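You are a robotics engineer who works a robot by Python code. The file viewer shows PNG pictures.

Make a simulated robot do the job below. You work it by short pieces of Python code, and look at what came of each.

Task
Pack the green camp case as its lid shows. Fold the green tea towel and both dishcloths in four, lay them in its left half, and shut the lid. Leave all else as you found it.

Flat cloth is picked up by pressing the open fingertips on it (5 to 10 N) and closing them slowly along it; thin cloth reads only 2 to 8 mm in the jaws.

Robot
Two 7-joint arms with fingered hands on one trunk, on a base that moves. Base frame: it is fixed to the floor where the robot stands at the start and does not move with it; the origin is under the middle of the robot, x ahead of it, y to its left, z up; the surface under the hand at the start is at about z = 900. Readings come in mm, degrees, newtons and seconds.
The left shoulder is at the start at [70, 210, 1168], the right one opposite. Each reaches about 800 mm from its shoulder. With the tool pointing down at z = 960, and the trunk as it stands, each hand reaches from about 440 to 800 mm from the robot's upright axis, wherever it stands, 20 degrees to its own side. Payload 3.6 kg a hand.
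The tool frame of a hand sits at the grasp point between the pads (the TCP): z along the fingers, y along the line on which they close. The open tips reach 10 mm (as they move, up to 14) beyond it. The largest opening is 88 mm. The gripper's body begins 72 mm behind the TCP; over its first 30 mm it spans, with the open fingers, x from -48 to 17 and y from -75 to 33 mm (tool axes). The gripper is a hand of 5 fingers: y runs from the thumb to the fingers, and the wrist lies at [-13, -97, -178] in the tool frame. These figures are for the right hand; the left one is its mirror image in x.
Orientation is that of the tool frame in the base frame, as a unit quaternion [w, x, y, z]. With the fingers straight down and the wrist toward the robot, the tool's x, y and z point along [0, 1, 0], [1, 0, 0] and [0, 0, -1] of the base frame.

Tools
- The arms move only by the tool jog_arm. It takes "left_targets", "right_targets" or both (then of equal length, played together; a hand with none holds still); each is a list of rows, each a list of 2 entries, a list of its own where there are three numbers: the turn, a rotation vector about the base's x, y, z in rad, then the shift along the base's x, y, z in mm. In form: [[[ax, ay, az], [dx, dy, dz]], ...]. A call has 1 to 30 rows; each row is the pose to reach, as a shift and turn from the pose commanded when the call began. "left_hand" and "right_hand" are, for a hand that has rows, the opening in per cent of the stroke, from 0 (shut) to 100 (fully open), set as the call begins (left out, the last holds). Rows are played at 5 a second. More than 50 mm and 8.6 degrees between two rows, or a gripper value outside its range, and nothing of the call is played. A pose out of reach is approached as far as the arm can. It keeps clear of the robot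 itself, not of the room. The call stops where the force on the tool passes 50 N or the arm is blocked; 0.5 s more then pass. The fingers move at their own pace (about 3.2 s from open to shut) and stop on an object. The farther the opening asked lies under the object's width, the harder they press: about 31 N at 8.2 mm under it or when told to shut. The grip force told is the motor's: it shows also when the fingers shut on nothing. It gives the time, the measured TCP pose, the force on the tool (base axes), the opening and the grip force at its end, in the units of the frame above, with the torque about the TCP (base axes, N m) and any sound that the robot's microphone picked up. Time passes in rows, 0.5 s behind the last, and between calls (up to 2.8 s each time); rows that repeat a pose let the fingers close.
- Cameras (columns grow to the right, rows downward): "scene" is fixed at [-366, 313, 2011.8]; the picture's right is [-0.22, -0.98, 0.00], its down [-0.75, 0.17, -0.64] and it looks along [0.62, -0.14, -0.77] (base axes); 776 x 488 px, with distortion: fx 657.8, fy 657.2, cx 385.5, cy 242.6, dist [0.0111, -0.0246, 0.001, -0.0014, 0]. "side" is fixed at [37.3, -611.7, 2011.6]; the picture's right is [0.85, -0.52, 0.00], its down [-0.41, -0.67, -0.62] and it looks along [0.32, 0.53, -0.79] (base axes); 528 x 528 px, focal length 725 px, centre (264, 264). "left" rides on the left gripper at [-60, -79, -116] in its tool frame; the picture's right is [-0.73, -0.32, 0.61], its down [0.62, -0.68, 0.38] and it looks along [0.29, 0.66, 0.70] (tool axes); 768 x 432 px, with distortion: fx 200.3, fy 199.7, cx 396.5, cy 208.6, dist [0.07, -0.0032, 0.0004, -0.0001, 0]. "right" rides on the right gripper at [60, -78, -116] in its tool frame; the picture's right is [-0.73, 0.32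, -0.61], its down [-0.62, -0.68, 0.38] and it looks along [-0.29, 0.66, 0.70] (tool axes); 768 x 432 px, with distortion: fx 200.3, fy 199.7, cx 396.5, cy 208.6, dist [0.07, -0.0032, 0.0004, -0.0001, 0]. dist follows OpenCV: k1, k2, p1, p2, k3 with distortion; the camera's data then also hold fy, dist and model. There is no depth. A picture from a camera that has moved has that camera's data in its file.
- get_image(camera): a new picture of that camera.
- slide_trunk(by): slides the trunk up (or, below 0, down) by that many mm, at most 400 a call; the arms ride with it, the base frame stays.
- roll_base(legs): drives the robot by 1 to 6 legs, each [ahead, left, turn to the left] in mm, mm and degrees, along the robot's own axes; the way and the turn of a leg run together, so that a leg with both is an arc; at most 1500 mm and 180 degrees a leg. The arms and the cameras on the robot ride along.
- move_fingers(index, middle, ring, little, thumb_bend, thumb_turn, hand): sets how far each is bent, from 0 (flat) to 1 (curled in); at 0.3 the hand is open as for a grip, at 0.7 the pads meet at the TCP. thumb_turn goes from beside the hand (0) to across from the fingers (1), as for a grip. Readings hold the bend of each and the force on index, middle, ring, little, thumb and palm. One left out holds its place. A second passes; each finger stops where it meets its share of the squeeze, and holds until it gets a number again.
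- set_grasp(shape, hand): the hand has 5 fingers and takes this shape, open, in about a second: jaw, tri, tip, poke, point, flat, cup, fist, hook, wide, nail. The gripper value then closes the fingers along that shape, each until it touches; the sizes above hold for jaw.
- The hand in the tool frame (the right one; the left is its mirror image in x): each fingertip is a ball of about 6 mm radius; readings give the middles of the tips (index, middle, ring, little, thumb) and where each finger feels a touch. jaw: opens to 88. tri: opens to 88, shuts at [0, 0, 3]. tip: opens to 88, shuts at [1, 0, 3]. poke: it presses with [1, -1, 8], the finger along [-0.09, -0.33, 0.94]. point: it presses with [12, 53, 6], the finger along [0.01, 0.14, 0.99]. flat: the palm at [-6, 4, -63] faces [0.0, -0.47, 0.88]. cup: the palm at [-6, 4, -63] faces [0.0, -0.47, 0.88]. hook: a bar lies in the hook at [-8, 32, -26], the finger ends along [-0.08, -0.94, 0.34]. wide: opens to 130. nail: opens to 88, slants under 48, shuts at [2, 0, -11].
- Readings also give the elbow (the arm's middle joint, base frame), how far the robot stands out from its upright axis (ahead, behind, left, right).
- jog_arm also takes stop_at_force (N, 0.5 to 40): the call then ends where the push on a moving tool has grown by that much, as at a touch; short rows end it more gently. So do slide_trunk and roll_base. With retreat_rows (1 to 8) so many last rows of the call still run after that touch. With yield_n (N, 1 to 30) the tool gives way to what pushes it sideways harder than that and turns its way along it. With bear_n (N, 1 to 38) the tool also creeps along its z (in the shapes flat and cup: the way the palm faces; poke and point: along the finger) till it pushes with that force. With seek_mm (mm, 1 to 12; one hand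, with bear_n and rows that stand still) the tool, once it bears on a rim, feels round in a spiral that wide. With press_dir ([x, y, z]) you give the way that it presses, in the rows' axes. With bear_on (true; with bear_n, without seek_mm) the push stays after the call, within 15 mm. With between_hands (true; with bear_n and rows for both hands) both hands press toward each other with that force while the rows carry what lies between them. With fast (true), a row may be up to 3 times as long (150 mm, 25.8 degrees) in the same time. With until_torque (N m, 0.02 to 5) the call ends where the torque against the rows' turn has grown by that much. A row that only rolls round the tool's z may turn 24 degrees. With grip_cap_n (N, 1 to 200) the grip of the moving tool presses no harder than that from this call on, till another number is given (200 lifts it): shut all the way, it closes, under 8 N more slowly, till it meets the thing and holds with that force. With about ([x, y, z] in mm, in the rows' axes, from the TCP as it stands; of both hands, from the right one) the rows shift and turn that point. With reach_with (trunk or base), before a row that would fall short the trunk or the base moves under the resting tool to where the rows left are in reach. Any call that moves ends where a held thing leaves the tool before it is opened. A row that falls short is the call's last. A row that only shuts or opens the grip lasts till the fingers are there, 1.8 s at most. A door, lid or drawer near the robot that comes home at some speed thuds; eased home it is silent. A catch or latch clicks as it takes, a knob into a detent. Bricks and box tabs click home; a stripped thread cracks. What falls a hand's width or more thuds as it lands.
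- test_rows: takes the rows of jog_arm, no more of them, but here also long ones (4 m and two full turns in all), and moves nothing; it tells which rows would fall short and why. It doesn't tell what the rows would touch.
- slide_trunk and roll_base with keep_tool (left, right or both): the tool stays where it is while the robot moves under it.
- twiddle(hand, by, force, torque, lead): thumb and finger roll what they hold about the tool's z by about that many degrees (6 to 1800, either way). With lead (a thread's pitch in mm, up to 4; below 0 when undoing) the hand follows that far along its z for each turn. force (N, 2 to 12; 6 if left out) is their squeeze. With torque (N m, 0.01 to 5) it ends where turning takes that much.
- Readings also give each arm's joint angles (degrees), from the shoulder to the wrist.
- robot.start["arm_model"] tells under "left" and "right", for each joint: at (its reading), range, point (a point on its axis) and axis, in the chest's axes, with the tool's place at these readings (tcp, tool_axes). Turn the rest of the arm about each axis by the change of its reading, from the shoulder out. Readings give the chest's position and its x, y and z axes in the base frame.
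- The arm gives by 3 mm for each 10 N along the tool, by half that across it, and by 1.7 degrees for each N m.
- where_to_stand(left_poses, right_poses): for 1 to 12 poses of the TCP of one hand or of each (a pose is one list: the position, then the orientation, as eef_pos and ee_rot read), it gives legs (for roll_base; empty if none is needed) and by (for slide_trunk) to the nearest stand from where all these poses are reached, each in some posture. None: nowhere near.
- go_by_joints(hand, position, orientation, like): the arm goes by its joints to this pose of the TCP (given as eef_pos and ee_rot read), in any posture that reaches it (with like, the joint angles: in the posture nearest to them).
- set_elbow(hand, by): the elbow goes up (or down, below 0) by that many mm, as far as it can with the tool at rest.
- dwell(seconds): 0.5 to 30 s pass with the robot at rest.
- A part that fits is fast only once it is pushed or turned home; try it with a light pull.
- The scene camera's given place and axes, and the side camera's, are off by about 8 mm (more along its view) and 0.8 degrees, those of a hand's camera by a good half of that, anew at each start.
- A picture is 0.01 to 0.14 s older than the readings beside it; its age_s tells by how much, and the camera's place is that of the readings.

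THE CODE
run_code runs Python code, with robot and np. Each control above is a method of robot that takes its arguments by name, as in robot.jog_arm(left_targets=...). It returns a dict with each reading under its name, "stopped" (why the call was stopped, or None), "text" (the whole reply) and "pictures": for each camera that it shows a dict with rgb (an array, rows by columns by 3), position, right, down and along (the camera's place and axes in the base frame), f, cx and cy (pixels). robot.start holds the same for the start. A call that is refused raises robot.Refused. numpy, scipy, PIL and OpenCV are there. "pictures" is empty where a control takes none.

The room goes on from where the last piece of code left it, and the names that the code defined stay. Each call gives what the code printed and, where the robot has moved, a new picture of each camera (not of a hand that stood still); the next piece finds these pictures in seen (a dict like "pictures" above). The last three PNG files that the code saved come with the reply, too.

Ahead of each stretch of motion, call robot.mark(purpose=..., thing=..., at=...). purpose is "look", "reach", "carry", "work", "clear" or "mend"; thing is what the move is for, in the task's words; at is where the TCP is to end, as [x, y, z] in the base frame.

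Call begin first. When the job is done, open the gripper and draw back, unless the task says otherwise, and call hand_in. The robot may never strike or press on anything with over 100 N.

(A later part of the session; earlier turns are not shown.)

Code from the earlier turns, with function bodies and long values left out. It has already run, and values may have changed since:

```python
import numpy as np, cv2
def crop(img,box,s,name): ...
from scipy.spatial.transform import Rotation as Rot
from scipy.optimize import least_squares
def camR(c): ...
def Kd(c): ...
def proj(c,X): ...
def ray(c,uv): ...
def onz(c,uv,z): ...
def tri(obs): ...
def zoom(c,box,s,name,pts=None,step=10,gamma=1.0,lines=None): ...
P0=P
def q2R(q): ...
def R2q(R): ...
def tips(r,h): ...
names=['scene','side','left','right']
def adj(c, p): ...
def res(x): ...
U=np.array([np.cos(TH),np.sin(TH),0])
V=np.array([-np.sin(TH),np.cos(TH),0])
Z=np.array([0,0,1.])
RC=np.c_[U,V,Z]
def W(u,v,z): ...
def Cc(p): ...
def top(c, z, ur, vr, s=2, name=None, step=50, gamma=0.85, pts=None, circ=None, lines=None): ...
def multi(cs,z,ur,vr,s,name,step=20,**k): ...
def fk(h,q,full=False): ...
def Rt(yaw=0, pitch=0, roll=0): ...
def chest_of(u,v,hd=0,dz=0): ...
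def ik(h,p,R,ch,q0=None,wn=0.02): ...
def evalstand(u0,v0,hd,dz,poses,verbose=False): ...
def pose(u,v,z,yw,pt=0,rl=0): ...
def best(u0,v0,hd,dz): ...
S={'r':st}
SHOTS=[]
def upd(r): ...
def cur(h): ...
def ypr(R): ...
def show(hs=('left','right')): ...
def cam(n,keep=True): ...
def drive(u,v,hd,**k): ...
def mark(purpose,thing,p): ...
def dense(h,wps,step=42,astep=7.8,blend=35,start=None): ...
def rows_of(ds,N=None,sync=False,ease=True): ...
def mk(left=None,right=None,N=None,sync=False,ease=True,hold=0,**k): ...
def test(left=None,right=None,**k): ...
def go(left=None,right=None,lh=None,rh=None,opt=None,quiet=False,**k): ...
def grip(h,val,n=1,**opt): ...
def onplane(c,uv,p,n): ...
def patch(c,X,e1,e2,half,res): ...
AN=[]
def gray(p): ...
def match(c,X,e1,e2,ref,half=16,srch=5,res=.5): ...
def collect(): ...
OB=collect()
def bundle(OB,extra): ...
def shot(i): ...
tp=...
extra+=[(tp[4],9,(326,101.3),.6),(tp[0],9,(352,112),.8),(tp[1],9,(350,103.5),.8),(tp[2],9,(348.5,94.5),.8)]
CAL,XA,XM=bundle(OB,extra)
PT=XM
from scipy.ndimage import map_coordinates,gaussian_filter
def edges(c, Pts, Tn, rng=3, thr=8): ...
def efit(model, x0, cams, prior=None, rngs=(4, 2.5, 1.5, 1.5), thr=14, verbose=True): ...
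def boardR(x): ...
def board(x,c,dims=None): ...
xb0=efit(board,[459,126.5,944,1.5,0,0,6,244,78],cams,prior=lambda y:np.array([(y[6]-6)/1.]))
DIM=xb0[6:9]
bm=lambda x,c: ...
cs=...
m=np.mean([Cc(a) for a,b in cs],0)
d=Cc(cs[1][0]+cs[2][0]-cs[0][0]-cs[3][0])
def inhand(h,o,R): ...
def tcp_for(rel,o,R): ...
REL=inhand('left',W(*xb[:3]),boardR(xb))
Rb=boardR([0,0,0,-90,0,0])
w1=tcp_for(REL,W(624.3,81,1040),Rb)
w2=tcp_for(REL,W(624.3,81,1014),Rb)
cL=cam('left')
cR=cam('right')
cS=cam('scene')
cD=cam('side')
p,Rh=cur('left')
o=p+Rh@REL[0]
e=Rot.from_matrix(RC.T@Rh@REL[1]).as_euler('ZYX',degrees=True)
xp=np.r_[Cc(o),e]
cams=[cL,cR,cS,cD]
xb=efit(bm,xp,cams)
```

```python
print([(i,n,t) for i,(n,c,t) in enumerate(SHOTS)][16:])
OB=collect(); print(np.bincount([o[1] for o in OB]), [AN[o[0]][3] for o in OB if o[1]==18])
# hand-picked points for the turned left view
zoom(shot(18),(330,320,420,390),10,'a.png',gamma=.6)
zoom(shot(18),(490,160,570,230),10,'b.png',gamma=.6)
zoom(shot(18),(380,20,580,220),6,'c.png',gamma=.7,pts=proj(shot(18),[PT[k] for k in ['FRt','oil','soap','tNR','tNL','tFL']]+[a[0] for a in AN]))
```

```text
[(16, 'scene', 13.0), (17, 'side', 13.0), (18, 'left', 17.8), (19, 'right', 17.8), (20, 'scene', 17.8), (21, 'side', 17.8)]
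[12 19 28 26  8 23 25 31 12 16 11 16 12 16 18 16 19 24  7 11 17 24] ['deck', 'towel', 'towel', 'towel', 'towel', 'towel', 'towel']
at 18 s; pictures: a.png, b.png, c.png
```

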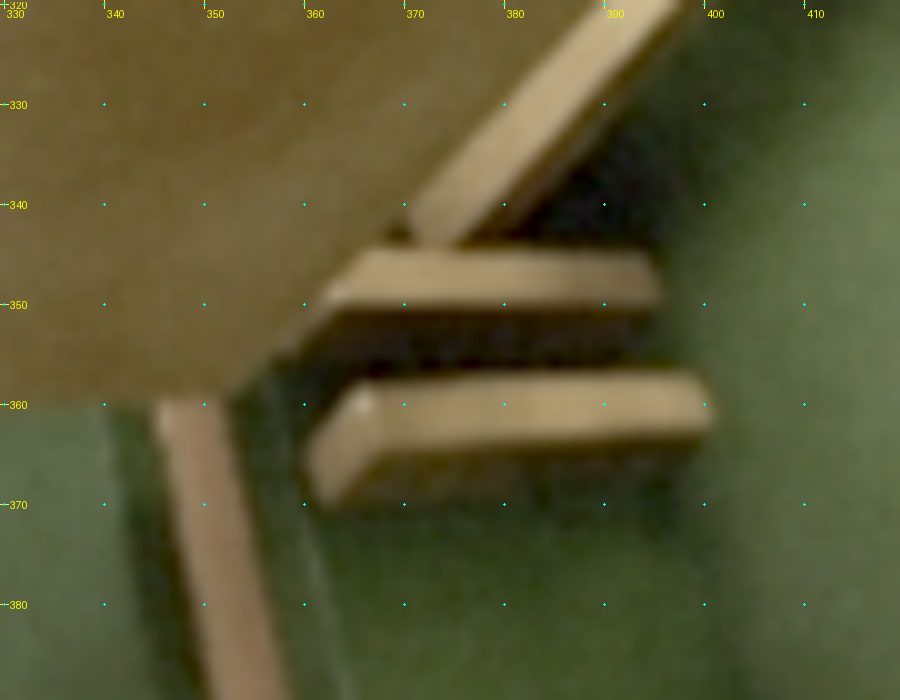

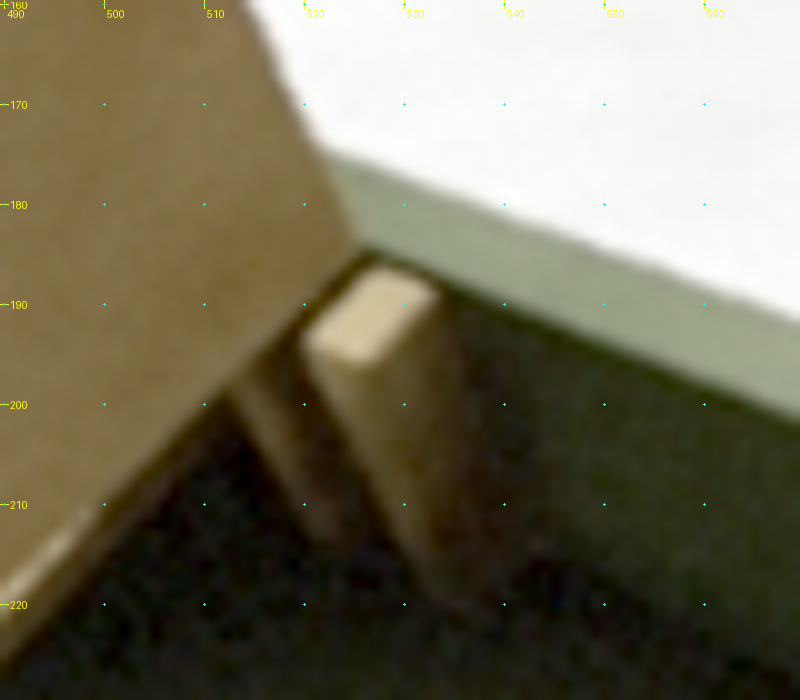

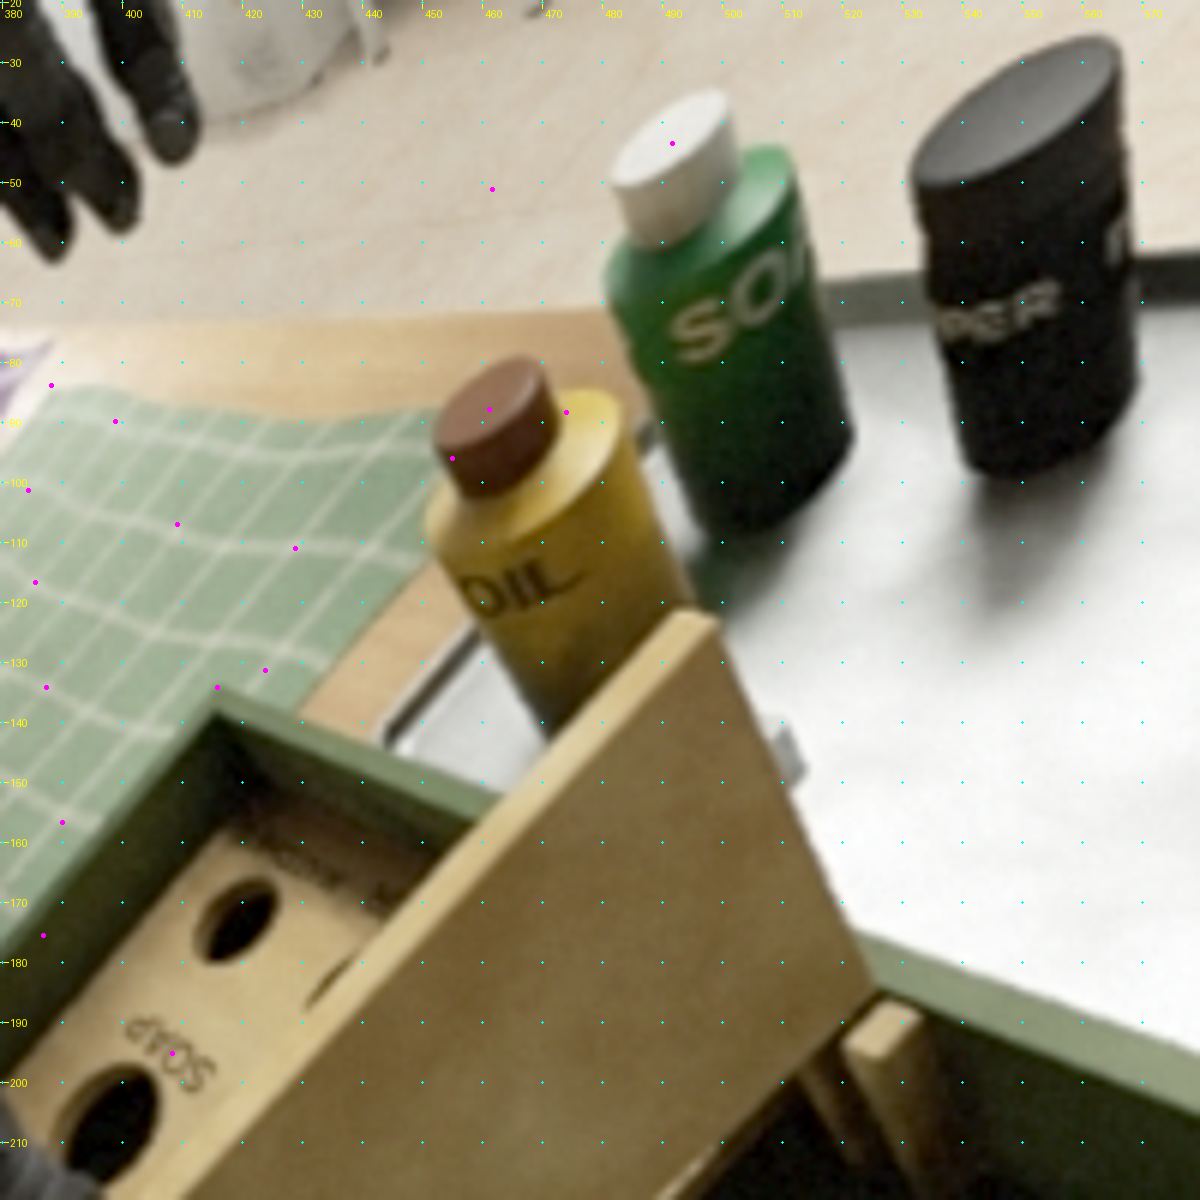

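```python
def addpt(name,o):
    X,e=tri([(shot(s_),uv) for s_,uv in o]); AN.append([X,V,U,name]); print(name,Cc(X),e)
    return [(len(AN)-1,s_,np.array(uv,float)) for s_,uv in o]
rp=lambda s_,u,v,z:proj(shot(s_),W(u,v,z))[0]
MAN=addpt('gFL',[(18,(526.7,191)),(10,rp(10,508,89.3,961)),(8,rp(8,507.3,89,961)),(5,rp(5,505.5,89,961)),(1,rp(1,506.7,86.5,961))])
MAN+=addpt('gBL',[(18,(364,364.3)),(5,rp(5,746.5,89,961)),(14,rp(14,749,89,961)),(1,rp(1,749,85.7,961))])
MAN+=[(3,18,np.array([272.5,366.7]))]
CAL,XA,XM=bundle(OB+MAN,extra)
for a in XA: AN[a][0]=XA[a]
PT=XM; C0={n:adj(P0[n],CAL[n]) for n in names}
print([ (a[3],Cc(a[0])) for a in AN[-2:]], proj(shot(18),AN[3][0]))
for k in ['FRt','FLt','BLt','BRt','tNL','tNR','dkBL']: print(k,Cc(XM[k]))
xb0=efit(board,xb0,[shot(i) for i in (1,2,3,4,5,8,9,10)],prior=lambda y:np.array([(y[6]-6)/1.])); print(xb0); DIM=xb0[6:9]
cams=[shot(i) for i in (18,19,20,21)]; xb=efit(bm,xb,cams,rngs=(5,4,2.5,1.5,1.5)); print(xb)
cL=cams[0]
zoom(cL,(200,60,640,432),3,'a.png',step=0,pts=proj(cL,bm(xb,cL)[0]))
```

```text
gFL [503.7  87.9 965.7] [0.6, 0.2, 0.1, 0.1, 0.8]
gBL [740.7  87.8 966.3] [0.3, 0.2, 0.1, 0.1]
scene [0.28, -0.1, -0.22] [5.5 3.7 1.9] sd [0.1, 0.11, 0.09] [2.6 2.6 2.2]
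side [0.1, -0.03, -0.17] [-0.4 -1.   8.7] sd [0.11, 0.1, 0.1] [2.5 2.7 2.5]
left [0.01, -0.16, -0.17] [ 3.   0.2 -9.8] sd [0.09, 0.08, 0.09] [0.7 0.6 0.9]
right [0.27, -0.11, 0.45] [-1.9  3.7 -3. ] sd [0.09, 0.09, 0.09] [0.8 0.7 0.8]
rms 0.3288038345371373
0 right [-0.01, -0.04, 0.02] [ 0.3 -0.  -0. ]
1 left [0.04, -0.03, 0.04] [ 0.2 -0.  -0. ]
4 left [0.02, -0.04, 0.0] [0.1 0.1 0. ]
5 right [0.0, -0.03, 0.02] [ 0.1 -0.  -0.1]
8 left [-0.01, 0.02, -0.01] [-0.1 -0.  -0. ]
9 right [0.0, 0.01, -0.0] [-0.1  0.1 -0. ]
10 left [-0.03, 0.02, -0.01] [-0.1 -0.1 -0.1]
11 right [0.01, 0.01, -0.0] [-0.   0.   0.1]
12 left [-0.0, 0.03, -0.0] [-0.  -0.  -0.1]
13 right [0.0, 0.01, -0.01] [-0.1  0.  -0. ]
14 left [-0.01, 0.02, 0.01] [-0.  -0.2  0.1]
15 right [-0.0, 0.01, -0.01] [-0.   0.   0.1]
18 left [-0.01, -0.04, -0.04] [ 0.   0.2 -0. ]
19 right [0.0, 0.01, -0.01] [-0.1  0.   0. ]
[('gFL', array([503.5,  88. , 965.7])), ('gBL', array([741.7,  87.9, 965.7]))] [[272.5 366.8]]
FRt [ 491.4 -128.8  967. ]
FLt [490.7 289.4 969.4]
BLt [755.8 288.8 965.9]
BRt [ 755.9 -127.7  965.9]
tNL [ 334.8 -176.6  901.3]
tNR [ 335.5 -597.2  902.5]
dkBL [746.5  64.8 936.7]
['75/88 med 0.16', '52/88 med 0.33', '69/88 med 0.18', '63/88 med 0.19', '52/88 med 0.17', '62/88 med 0.20', '43/88 med 0.27', '57/88 med 0.30']
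[459.5 127.6 942.    1.5   0.    0.1   5.8 245.5  77.4]
['37/88 med 0.35', '76/88 med 0.09', '47/88 med 0.19', '74/88 med 0.13']
[ 625.4   81.4 1014.6  -92.2    0.6   -0.6]
at 18 s; pictures: a.png
```

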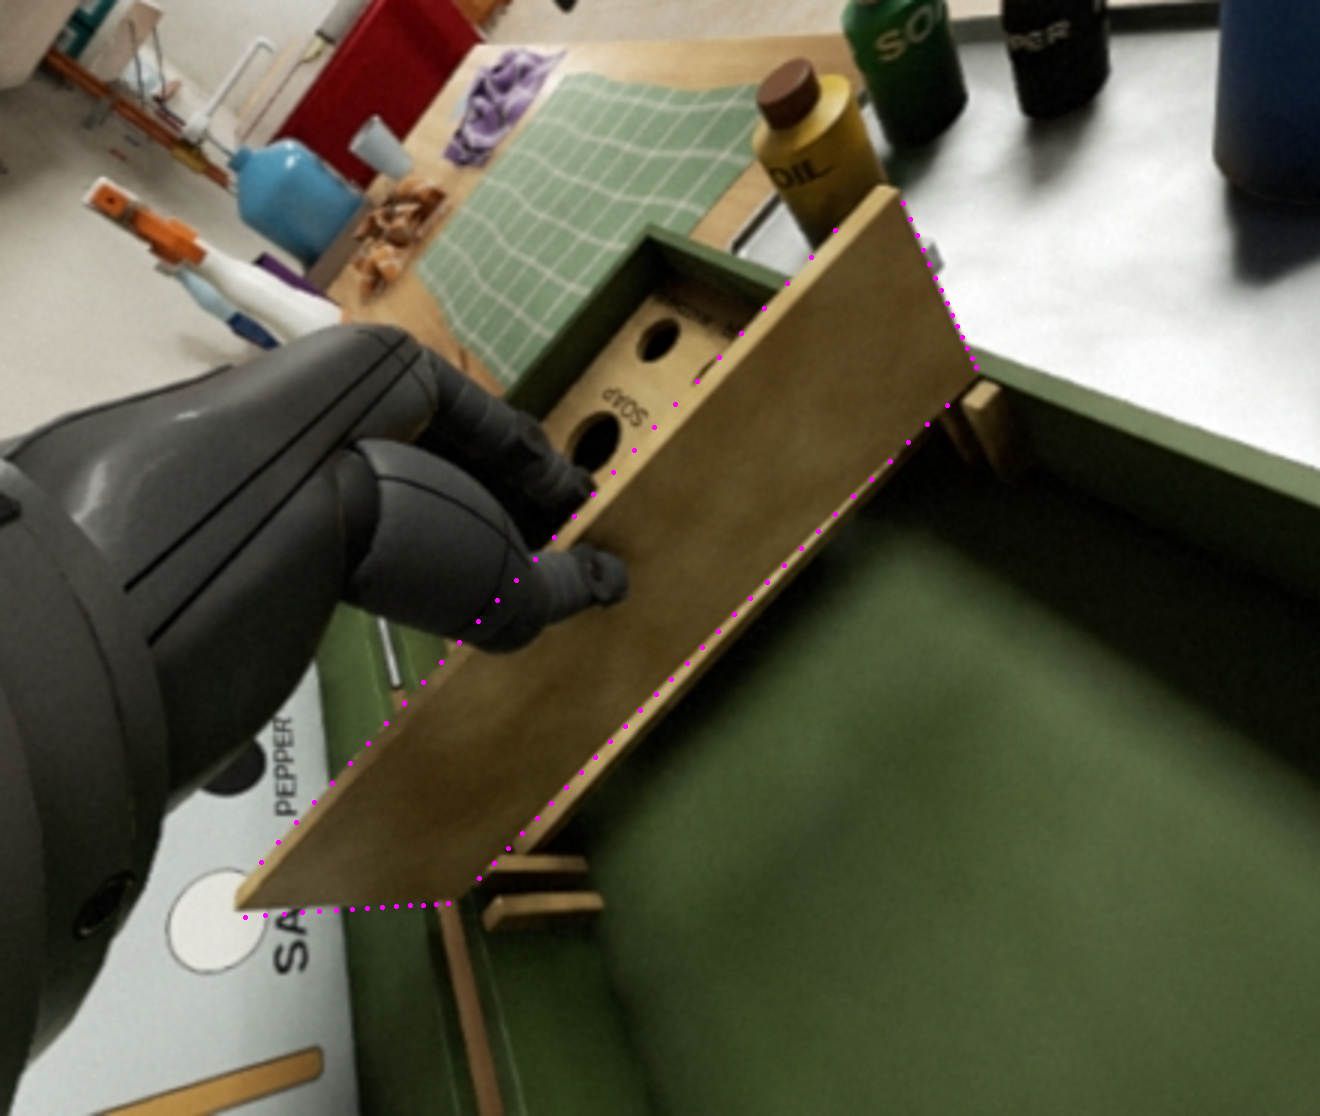

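```python
cL=cam('left'); cR=cam('right'); cS=cam('scene'); cD=cam('side')
def ends(x):
    R=boardR(x); o=W(*x[:3]); return [Cc(o+R@np.array([0,s_*DIM[1]/2,-DIM[2]/2])) for s_ in(-1,1)]
for cs in ([cL],[cR,cD],[cL,cR,cS,cD],[shot(18)]):
    x=efit(bm,xb,cs,rngs=(5,4,2.5,1.5,1.5)); print(x,ends(x))
xb=efit(bm,xb,[cL,cR,cS,cD],rngs=(5,4,2.5,1.5,1.5))
zoom(cL,(200,60,640,432),3,'a.png',step=0,pts=proj(cL,bm(xb,cL)[0]))
```

```text
['59/88 med 0.10']
[ 618.2   78.7 1009.5  -88.4    5.2    2.8] [array([497.4,  79.3, 965. ]), array([742.6,  85.2, 976.9])]
['77/88 med 0.08', '75/88 med 0.08']
[ 626.    82.3 1013.5  -92.2    0.4   -0.7] [array([502.9,  87.3, 976.4]), array([748.2,  77.9, 973.3])]
['38/88 med 0.35', '74/88 med 0.09', '44/88 med 0.20', '74/88 med 0.13']
[ 625.4   81.4 1014.6  -92.2    0.6   -0.6] [array([502.3,  86.4, 977.3]), array([747.7,  77.2, 974.5])]
['59/88 med 0.09']
[ 618.3   78.7 1009.5  -88.4    5.1    2.8] [array([497.5,  79.3, 965.1]), array([742.6,  85.2, 976.9])]
['38/88 med 0.35', '74/88 med 0.09', '44/88 med 0.20', '74/88 med 0.13']
at 18 s; pictures: a.png
```

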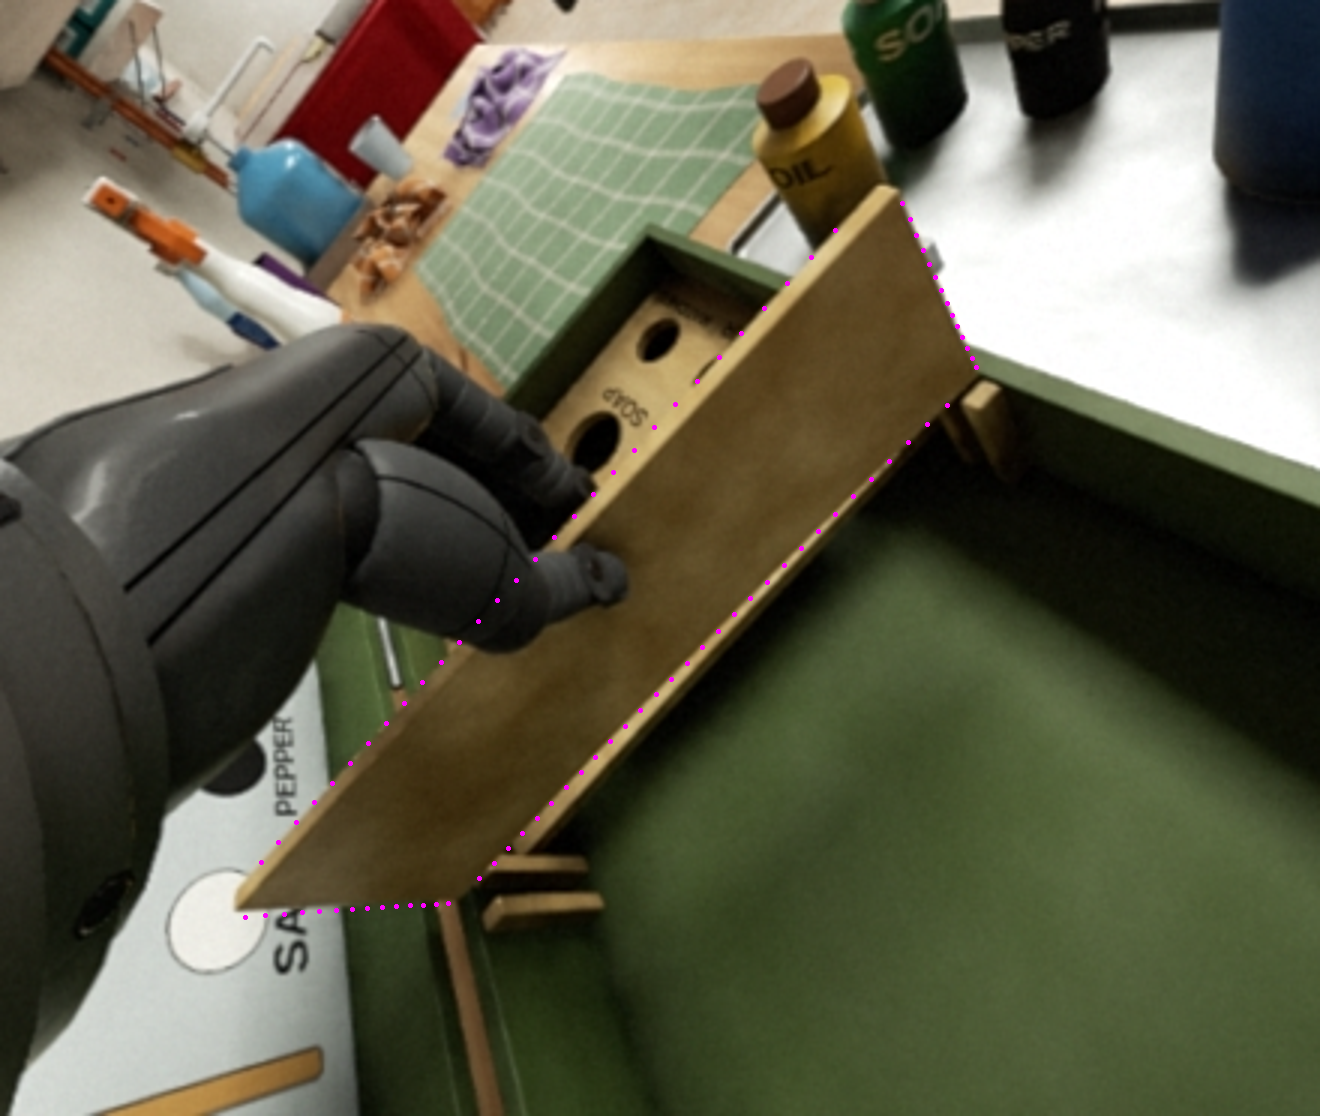

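```python
xb=np.array([625.5,81.7,1014.0,-92.2,.5,-.65])
REL=inhand('left',W(*xb[:3]),boardR(xb))
w=tcp_for(REL,W(622.7,81,1008),Rb); print(np.array(w[:3]),ypr(w[3]))
r=go(left=[w],N=3)
cL=cam('left'); cR=cam('right'); cS=cam('scene'); cD=cam('side')
def predb():
    p,Rh=cur('left'); return np.r_[Cc(p+Rh@REL[0]),Rot.from_matrix(RC.T@Rh@REL[1]).as_euler('ZYX',degrees=True)]
xp=predb(); print(xp,ends(xp))
for cs in ([cR,cD],[cL,cR,cS,cD]):
    xb=efit(bm,xp,cs,rngs=(3,2,1.5,1.5)); print(xb,ends(xb))
G=[[proj(c,[W(u+a,v+b,965.7) for a,b in [(-5,-3),(-5,3),(5,3),(5,-3),(-5,-3)]]) for u in(503.5,741.7) for v in(88,74)] for c in (cL,cR)]
zoom(cL,(330,160,560,390),5,'a.png',step=0,pts=proj(cL,bm(xb,cL)[0]),gamma=.6,lines=G[0])
zoom(cR,(340,90,480,190),9,'b.png',step=0,pts=proj(cR,bm(xb,cR)[0]),gamma=.6,lines=G[1])
```

```text
[ 610.8   79.  1036.6] [-101.1    5.    -0.1]
t 18.7 stopped None base [-23.8  59.3] -6.9 chest z 1241.8 []
  left [ 610.    79.9 1036.3] [-101.2    5.1   -0.2] F [ 0.4 -0.1 -0.3] T [0.04, 0.05, -0.04] open 0.0 grip 24.5 ff [15.3, 5.2, 4.1, 0.2, 24.7, 0.0] q [88.0, 22.0, -93.0, 45.0, 132.0, -74.0, -78.0] elb [ 375.  310. 1228.]
[ 621.9   81.8 1007.7  -90.1   -0.    -0.1] [array([499.1,  82. , 969.1]), array([744.6,  81.6, 968.9])]
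['73/88 med 0.10', '76/88 med 0.09']
[ 622.3   82.5 1007.3  -90.    -0.     0. ] [array([499.6,  82.6, 968.6]), array([745.1,  82.4, 968.7])]
['56/88 med 0.24', '72/88 med 0.07', '49/88 med 0.14', '77/88 med 0.17']
[ 621.8   81.7 1008.3  -90.     0.4    0.1] [array([499.1,  81.9, 969.5]), array([744.6,  82.1, 969.8])]
at 19 s; pictures: scene, left, side, a.png, b.png
```

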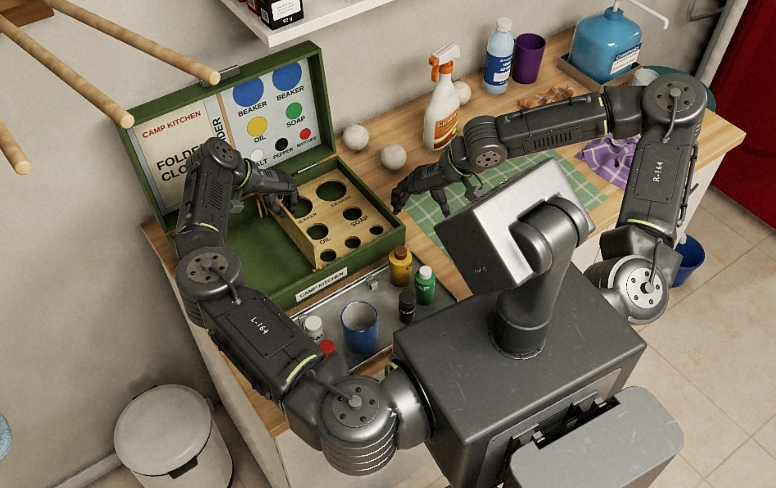

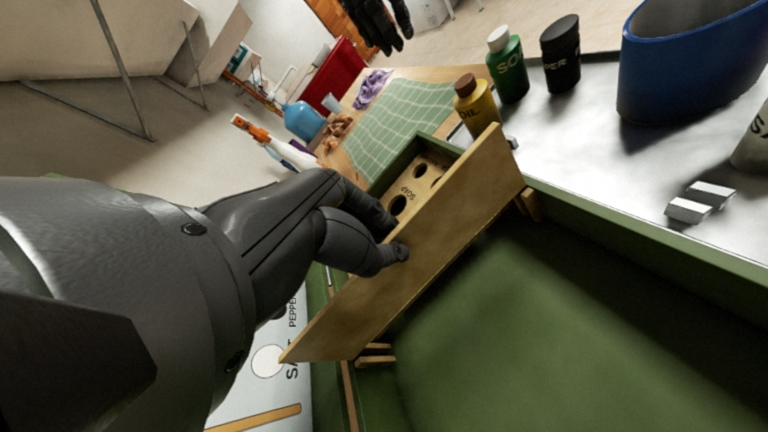

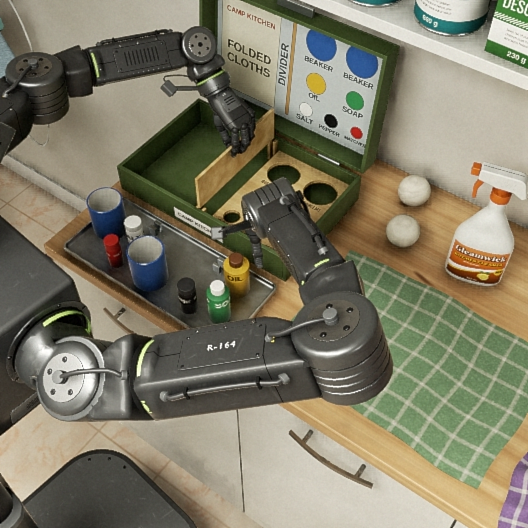

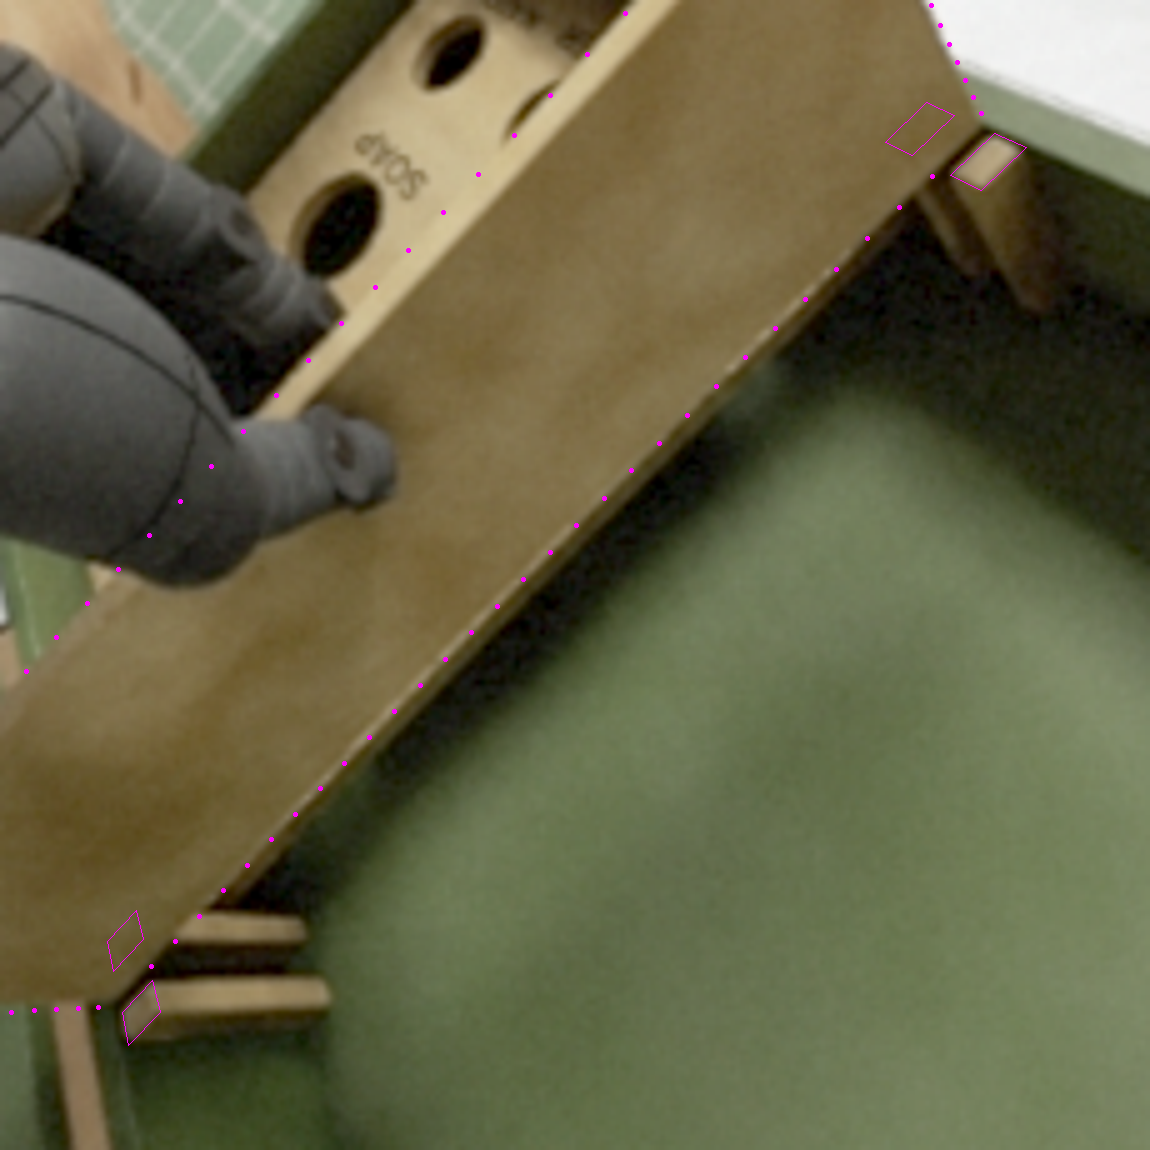

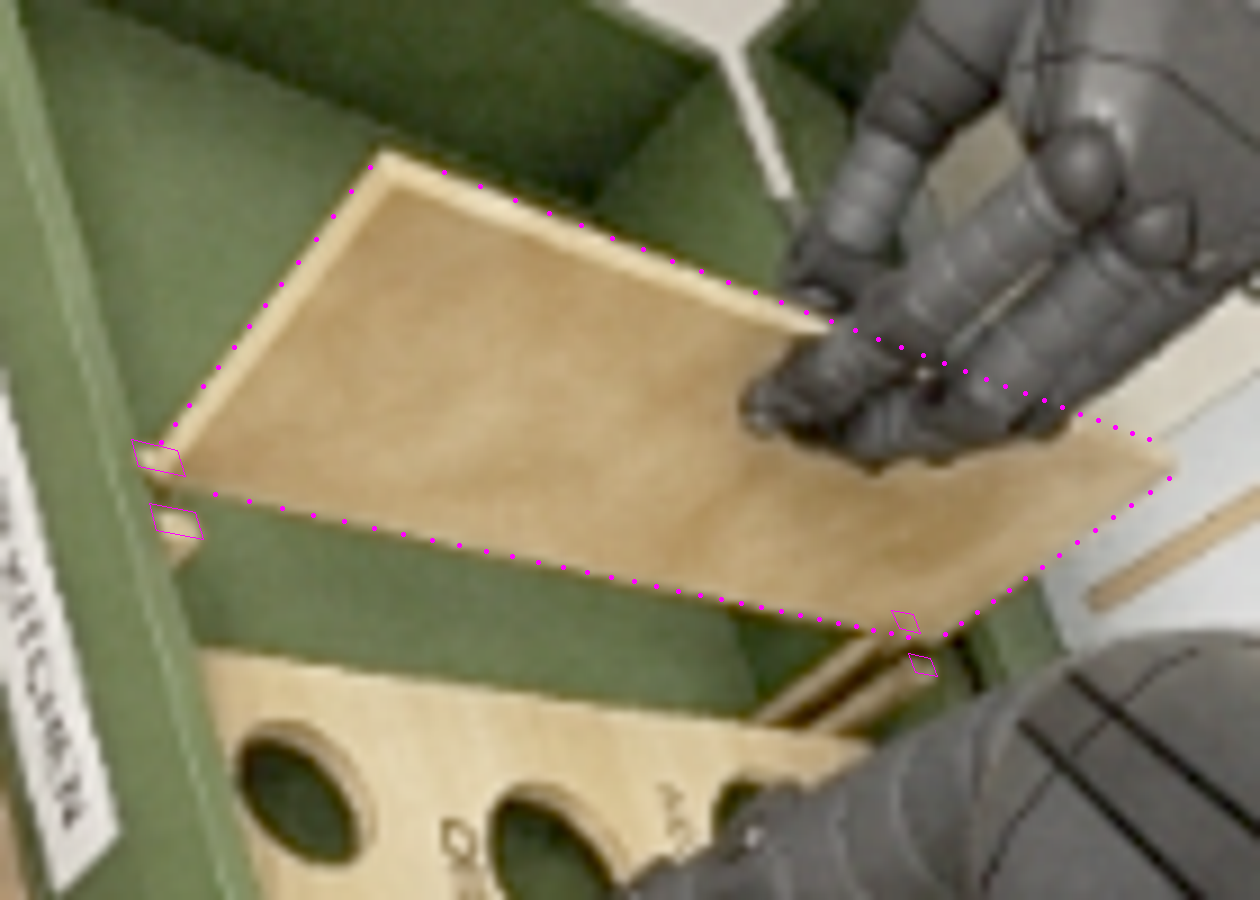

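```python
p,Rh=cur('left'); c=Cc(p)
mark('carry','divider',(c[0]+.6,c[1]-1.1,c[2]-62))
r=go(left=[(c[0]+.6,c[1]-1.1,c[2]-1,{'step':2}),(c[0]+.6,c[1]-1.1,c[2]-12,{'step':3}),(c[0]+.6,c[1]-1.1,c[2]-66,{'step':5})],blend=.5,opt=dict(stop_at_force=3.5))
print(S['r']['left_fingertips'])
cL=cam('left'); cR=cam('right'); cS=cam('scene'); cD=cam('side')
xp=predb(); print(xp,ends(xp))
xb=efit(bm,xp,[cL,cR,cS,cD],rngs=(3,2,1.5,1.5)); print(xb,ends(xb))
zoom(cL,(240,100,580,400),4,'a.png',step=0,gamma=.6)
zoom(cR,(320,90,480,200),8,'b.png',step=0,gamma=.6)
```

```text
t 22.7 stopped stopped in row 17 (left hand): the force on the tool changed by as much as was asked; the commanded pose now lies on the row's line, as far along as the tool got base [-23.8  59.3] -6.9 chest z 1241.7 []
  left [610.3  78.5 974.5] [-101.2    5.1   -0. ] F [0.4 1.2 1.1] T [0.02, 0.02, 0.04] open 0.0 grip 24.5 ff [15.9, 4.9, 2.6, 0.8, 25.2, 0.0] q [81.0, 19.0, -91.0, 40.0, 130.0, -72.0, -84.0] elb [ 373.  295. 1193.]
[[-3.6, 5.1, 4.5], [9.2, 3.3, 3.1], [22.4, 1.0, 0.1], [34.8, 0.1, -9.9], [0.3, -8.4, 1.7]]
[622.2  80.4 945.9 -90.1  -0.1   0. ] [array([499.5,  80.5, 907.1]), array([745. ,  80.2, 907.3])]
['25/88 med 0.11', '30/88 med 0.20', '24/88 med 0.34', '31/88 med 0.15']
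[621.7  79.7 947.  -89.9   0.1   0.1] [array([499.1,  79.6, 908.1]), array([744.6,  79.9, 908.6])]
at 23 s; pictures: scene, left, side, a.png, b.png
```

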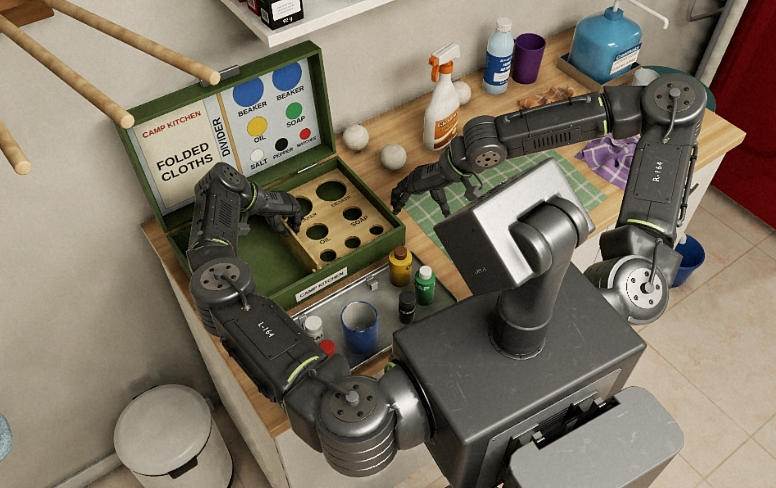

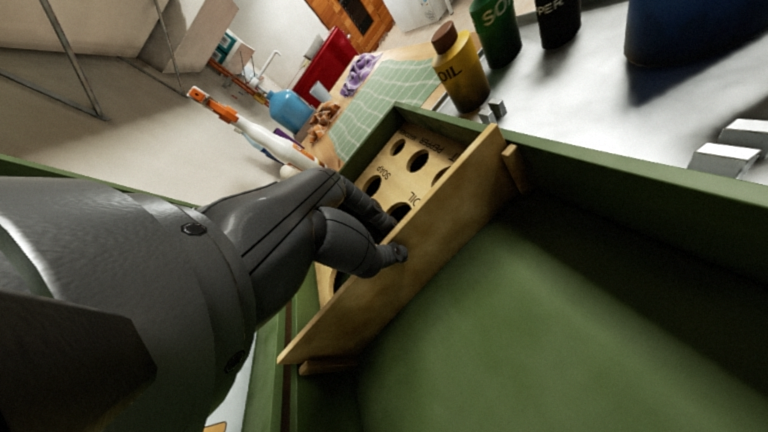

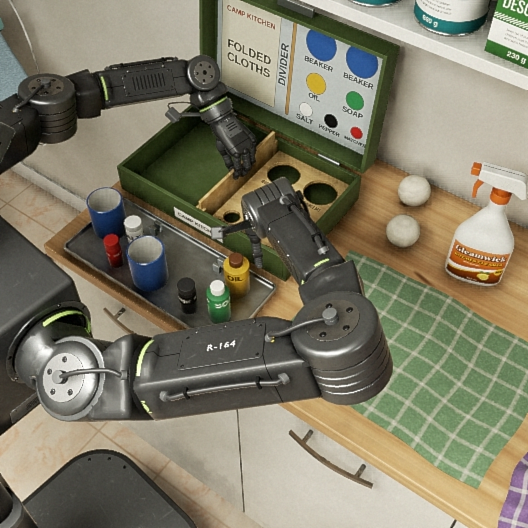

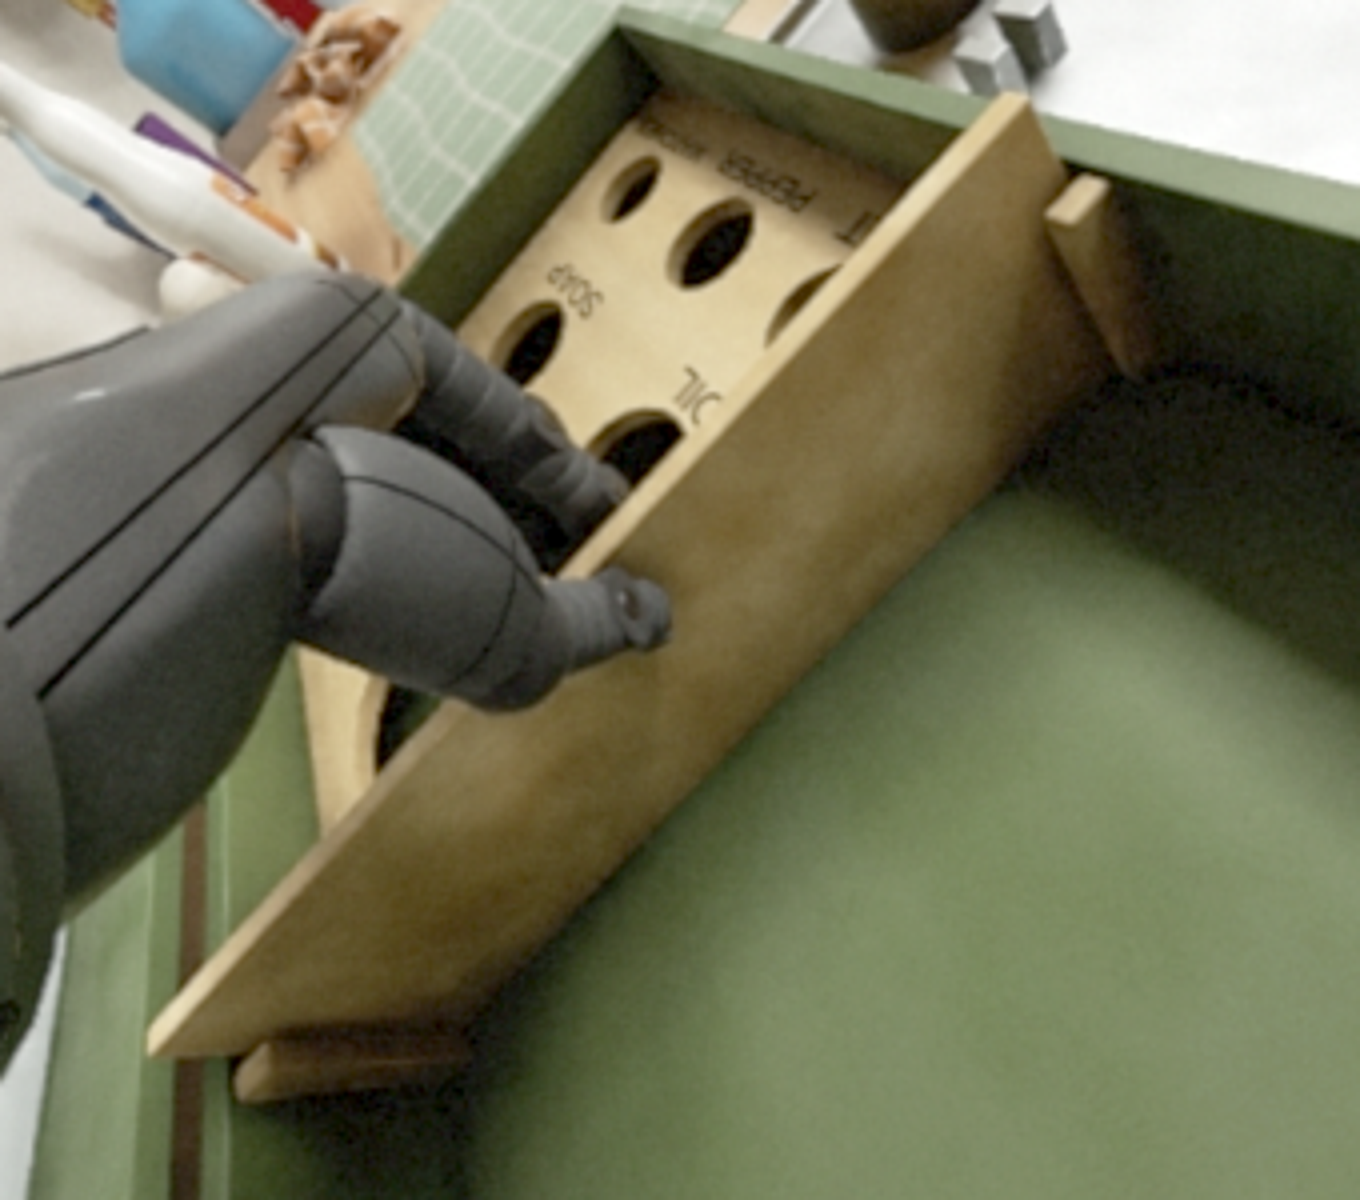

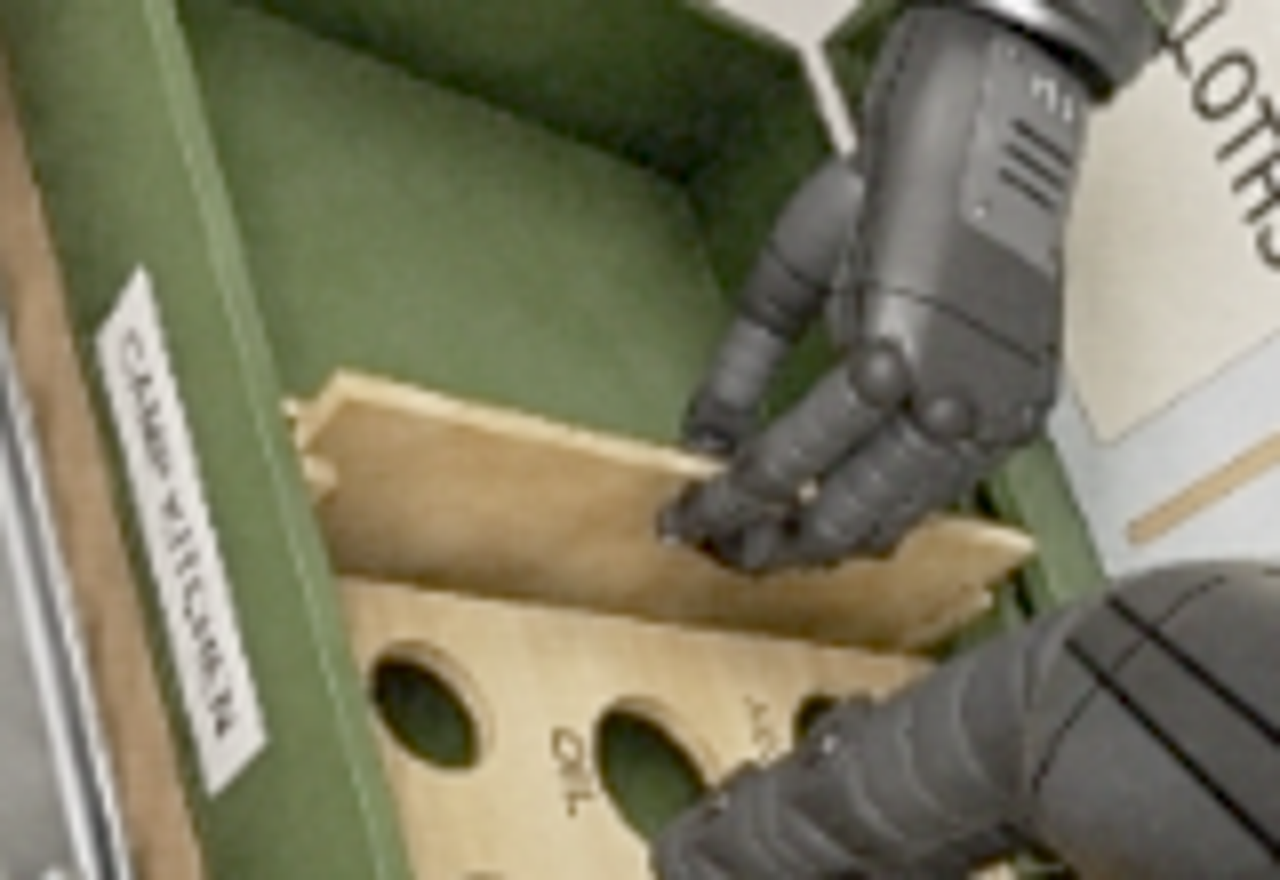

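```python
def circ(u,v,z,r,n=36,axis=None):
    a=np.linspace(0,2*np.pi,n,endpoint=False); e1,e2=U,V
    if axis is not None: e1=np.cross(V,axis); e1/=np.linalg.norm(e1); e2=np.cross(axis,e1)
    return W(u,v,z)+r*(np.cos(a)[:,None]*e1+np.sin(a)[:,None]*e2),-np.sin(a)[:,None]*e1+np.cos(a)[:,None]*e2
HOLE={'bkL':(695,18.5,34.5),'bkR':(695,-71.5,34.5),'oil':(608,18.5,24),'soap':(608,-71.5,21),'salt':(539,35,17),'pep':(539,-27,17),'match':(539,-87.5,15)}
hk=list(HOLE)
def holes(x,c):
    Pp=[];Tt=[]
    for i,k in enumerate(hk):
        u,v,r=x[1+3*i:4+3*i]; p,t=circ(u,v,x[0],r,48)
        key='_h'+k
        if key not in c:
            d=np.array(c['position'])-W(u,v,x[0]); d[2]=0; d/=np.linalg.norm(d); c[key]=((p-W(u,v,x[0]))@d)>-.05*r
        Pp.append(p[c[key]]);Tt.append(t[c[key]])
    return np.concatenate(Pp),np.concatenate(Tt)
xh=efit(holes,np.r_[937,np.ravel([HOLE[k] for k in hk])],[shot(i) for i in (0,1,3,4,5,8,10,14,9,26)],rngs=(2.5,1.5,1.5),thr=25)
print(xh[0]); HOLE={k:xh[1+3*i:4+3*i] for i,k in enumerate(hk)}; print(HOLE)
def cylm(x,c,zb=904,side=True):
    # x: u,v,ztop,r ; far half of the top circle and both side lines
    u,v,zt,r=x[:4]; p,t=circ(u,v,zt,r,40); o=W(u,v,zt); d=np.array(c['position'])-o; d[2]=0; D=np.linalg.norm(d); d/=D
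    if '_m' not in c: c['_m']=((p-o)@d)<.2*r; c['_s']=D>1.5*r
    Pp=[p[c['_m']]];Tt=[t[c['_m']]]
    if side and c['_s']:
        n=np.cross(Z,d); ca=min(r/D,1); sa=np.sqrt(1-ca*ca)
        for s_ in(-1,1):
            zz=np.linspace(zb+8-zt,-4,12); Pp.append(o+r*(ca*d+s_*sa*n)+zz[:,None]*Z); Tt.append(np.tile(Z,(12,1)))
    return np.concatenate(Pp),np.concatenate(Tt)
IT={}
for k,x0,vs in [('bkA',(397,228.5,990,33),(1,4,6,7,9,14,20,21)),('bkB',(349,83,990,33),(1,5,6,9,14,18,20,21,26)),('salt',(392.5,156,978,15),(1,4,6,7,8,9,14,20,21)),('match',(339,161,973,13),(1,4,6,7,9,20,21)),('pep',(338,-19,978,15),(5,6,9,18,20,21,26)),('oil',(424,-65,980,22),(5,6,9,14,18,20,21,26)),('soap',(357.5,-76,980,19),(5,6,9,18,20,21,26))]:
    IT[k]=efit(cylm,x0,[shot(i) for i in vs],rngs=(3,2,1.5,1.5),thr=14); print(k,IT[k])
for k,x0,vs in [('oilcap',(424,-65,997,12),(5,6,9,14,18,20,21,26)),('soapcap',(357.5,-76,997,12),(5,6,9,18,20,21,26))]:
    IT[k]=efit(lambda x,c:cylm(x,c,975),x0,[shot(i) for i in vs],rngs=(3,2,1.5,1.5),thr=14); print(k,IT[k])
c=shot(9); zoom(c,(170,0,370,300),4,'a.png',step=0,pts=np.concatenate([proj(c,cylm(x,dict(c),975 if 'cap' in k else 904)[0]) for k,x in IT.items()]))
```

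```text
['138/174 med 0.22', '171/174 med 0.32', '173/173 med 0.11', '112/174 med 0.21', '171/171 med 0.15', '172/175 med 0.10', '152/175 med 0.18', '116/173 med 0.09', '122/173 med 0.17', '34/174 med 0.59']
937.529473147952
{'bkL': array([695.6,  18.8,  34.7]), 'bkR': array([695.4, -71. ,  34.8]), 'oil': array([608.9,  19. ,  24. ]), 'soap': array([608.6, -71. ,  21. ]), 'salt': array([539.8,  35.1,  17. ]), 'pep': array([539.7, -26. ,  17.2]), 'match': array([539.5, -87. ,  15.2])}
['7/22 med 0.41', '17/46 med 0.38', '26/47 med 0.53', '26/47 med 0.39', '13/46 med 0.62', '10/46 med 0.22', '5/47 med 0.49', '33/47 med 0.35']
bkA [394.8 230.  989.   32.6]
['14/47 med 0.29', '13/47 med 0.24', '35/46 med 0.40', '31/47 med 0.38', '0/23 med 0.77', '23/47 med 0.18', '33/46 med 0.50', '19/46 med 0.71', '15/47 med 0.20']
bkB [348.5  82.1 987.3  33.4]
['39/46 med 0.36', '38/47 med 0.22', '40/46 med 0.12', '38/46 med 0.23', '37/47 med 0.19', '16/46 med 0.70', '33/47 med 0.26', '31/46 med 0.10', '39/46 med 0.20']
salt [392.4 156.4 976.9  15.7]
['20/47 med 0.37', '36/46 med 0.25', '44/47 med 0.11', '39/47 med 0.21', '19/46 med 0.40', '25/47 med 0.16', '40/47 med 0.26']
match [338.  161.5 972.8  13.8]
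['27/46 med 0.50', '23/47 med 0.23', '38/47 med 0.17', '44/46 med 0.15', '20/47 med 0.21', '42/47 med 0.37', '36/46 med 0.40']
pep [338.5 -19.5 976.6  15.6]
['35/47 med 0.27', '28/47 med 0.27', '38/46 med 0.18', '10/46 med 0.35', '35/46 med 0.22', '31/47 med 0.29', '30/46 med 0.25', '31/47 med 0.39']
oil [423.7 -65.7 978.7  22.8]
['20/46 med 0.44', '19/46 med 0.47', '31/47 med 0.17', '36/46 med 0.15', '28/46 med 0.37', '23/46 med 0.28', '31/47 med 0.33']
soap [356.4 -76.8 977.6  19.7]
['31/47 med 0.51', '46/47 med 0.10', '38/46 med 0.09', '11/46 med 0.66', '46/46 med 0.17', '44/47 med 0.13', '42/46 med 0.33', '44/47 med 0.33']
oilcap [423.7 -65.7 997.5  12.6]
['46/46 med 0.34', '46/46 med 0.09', '47/47 med 0.12', '33/46 med 0.27', '46/46 med 0.06', '41/46 med 0.31', '27/47 med 0.63']
soapcap [356.6 -76.2 997.8  11.7]
at 23 s; pictures: a.png
```

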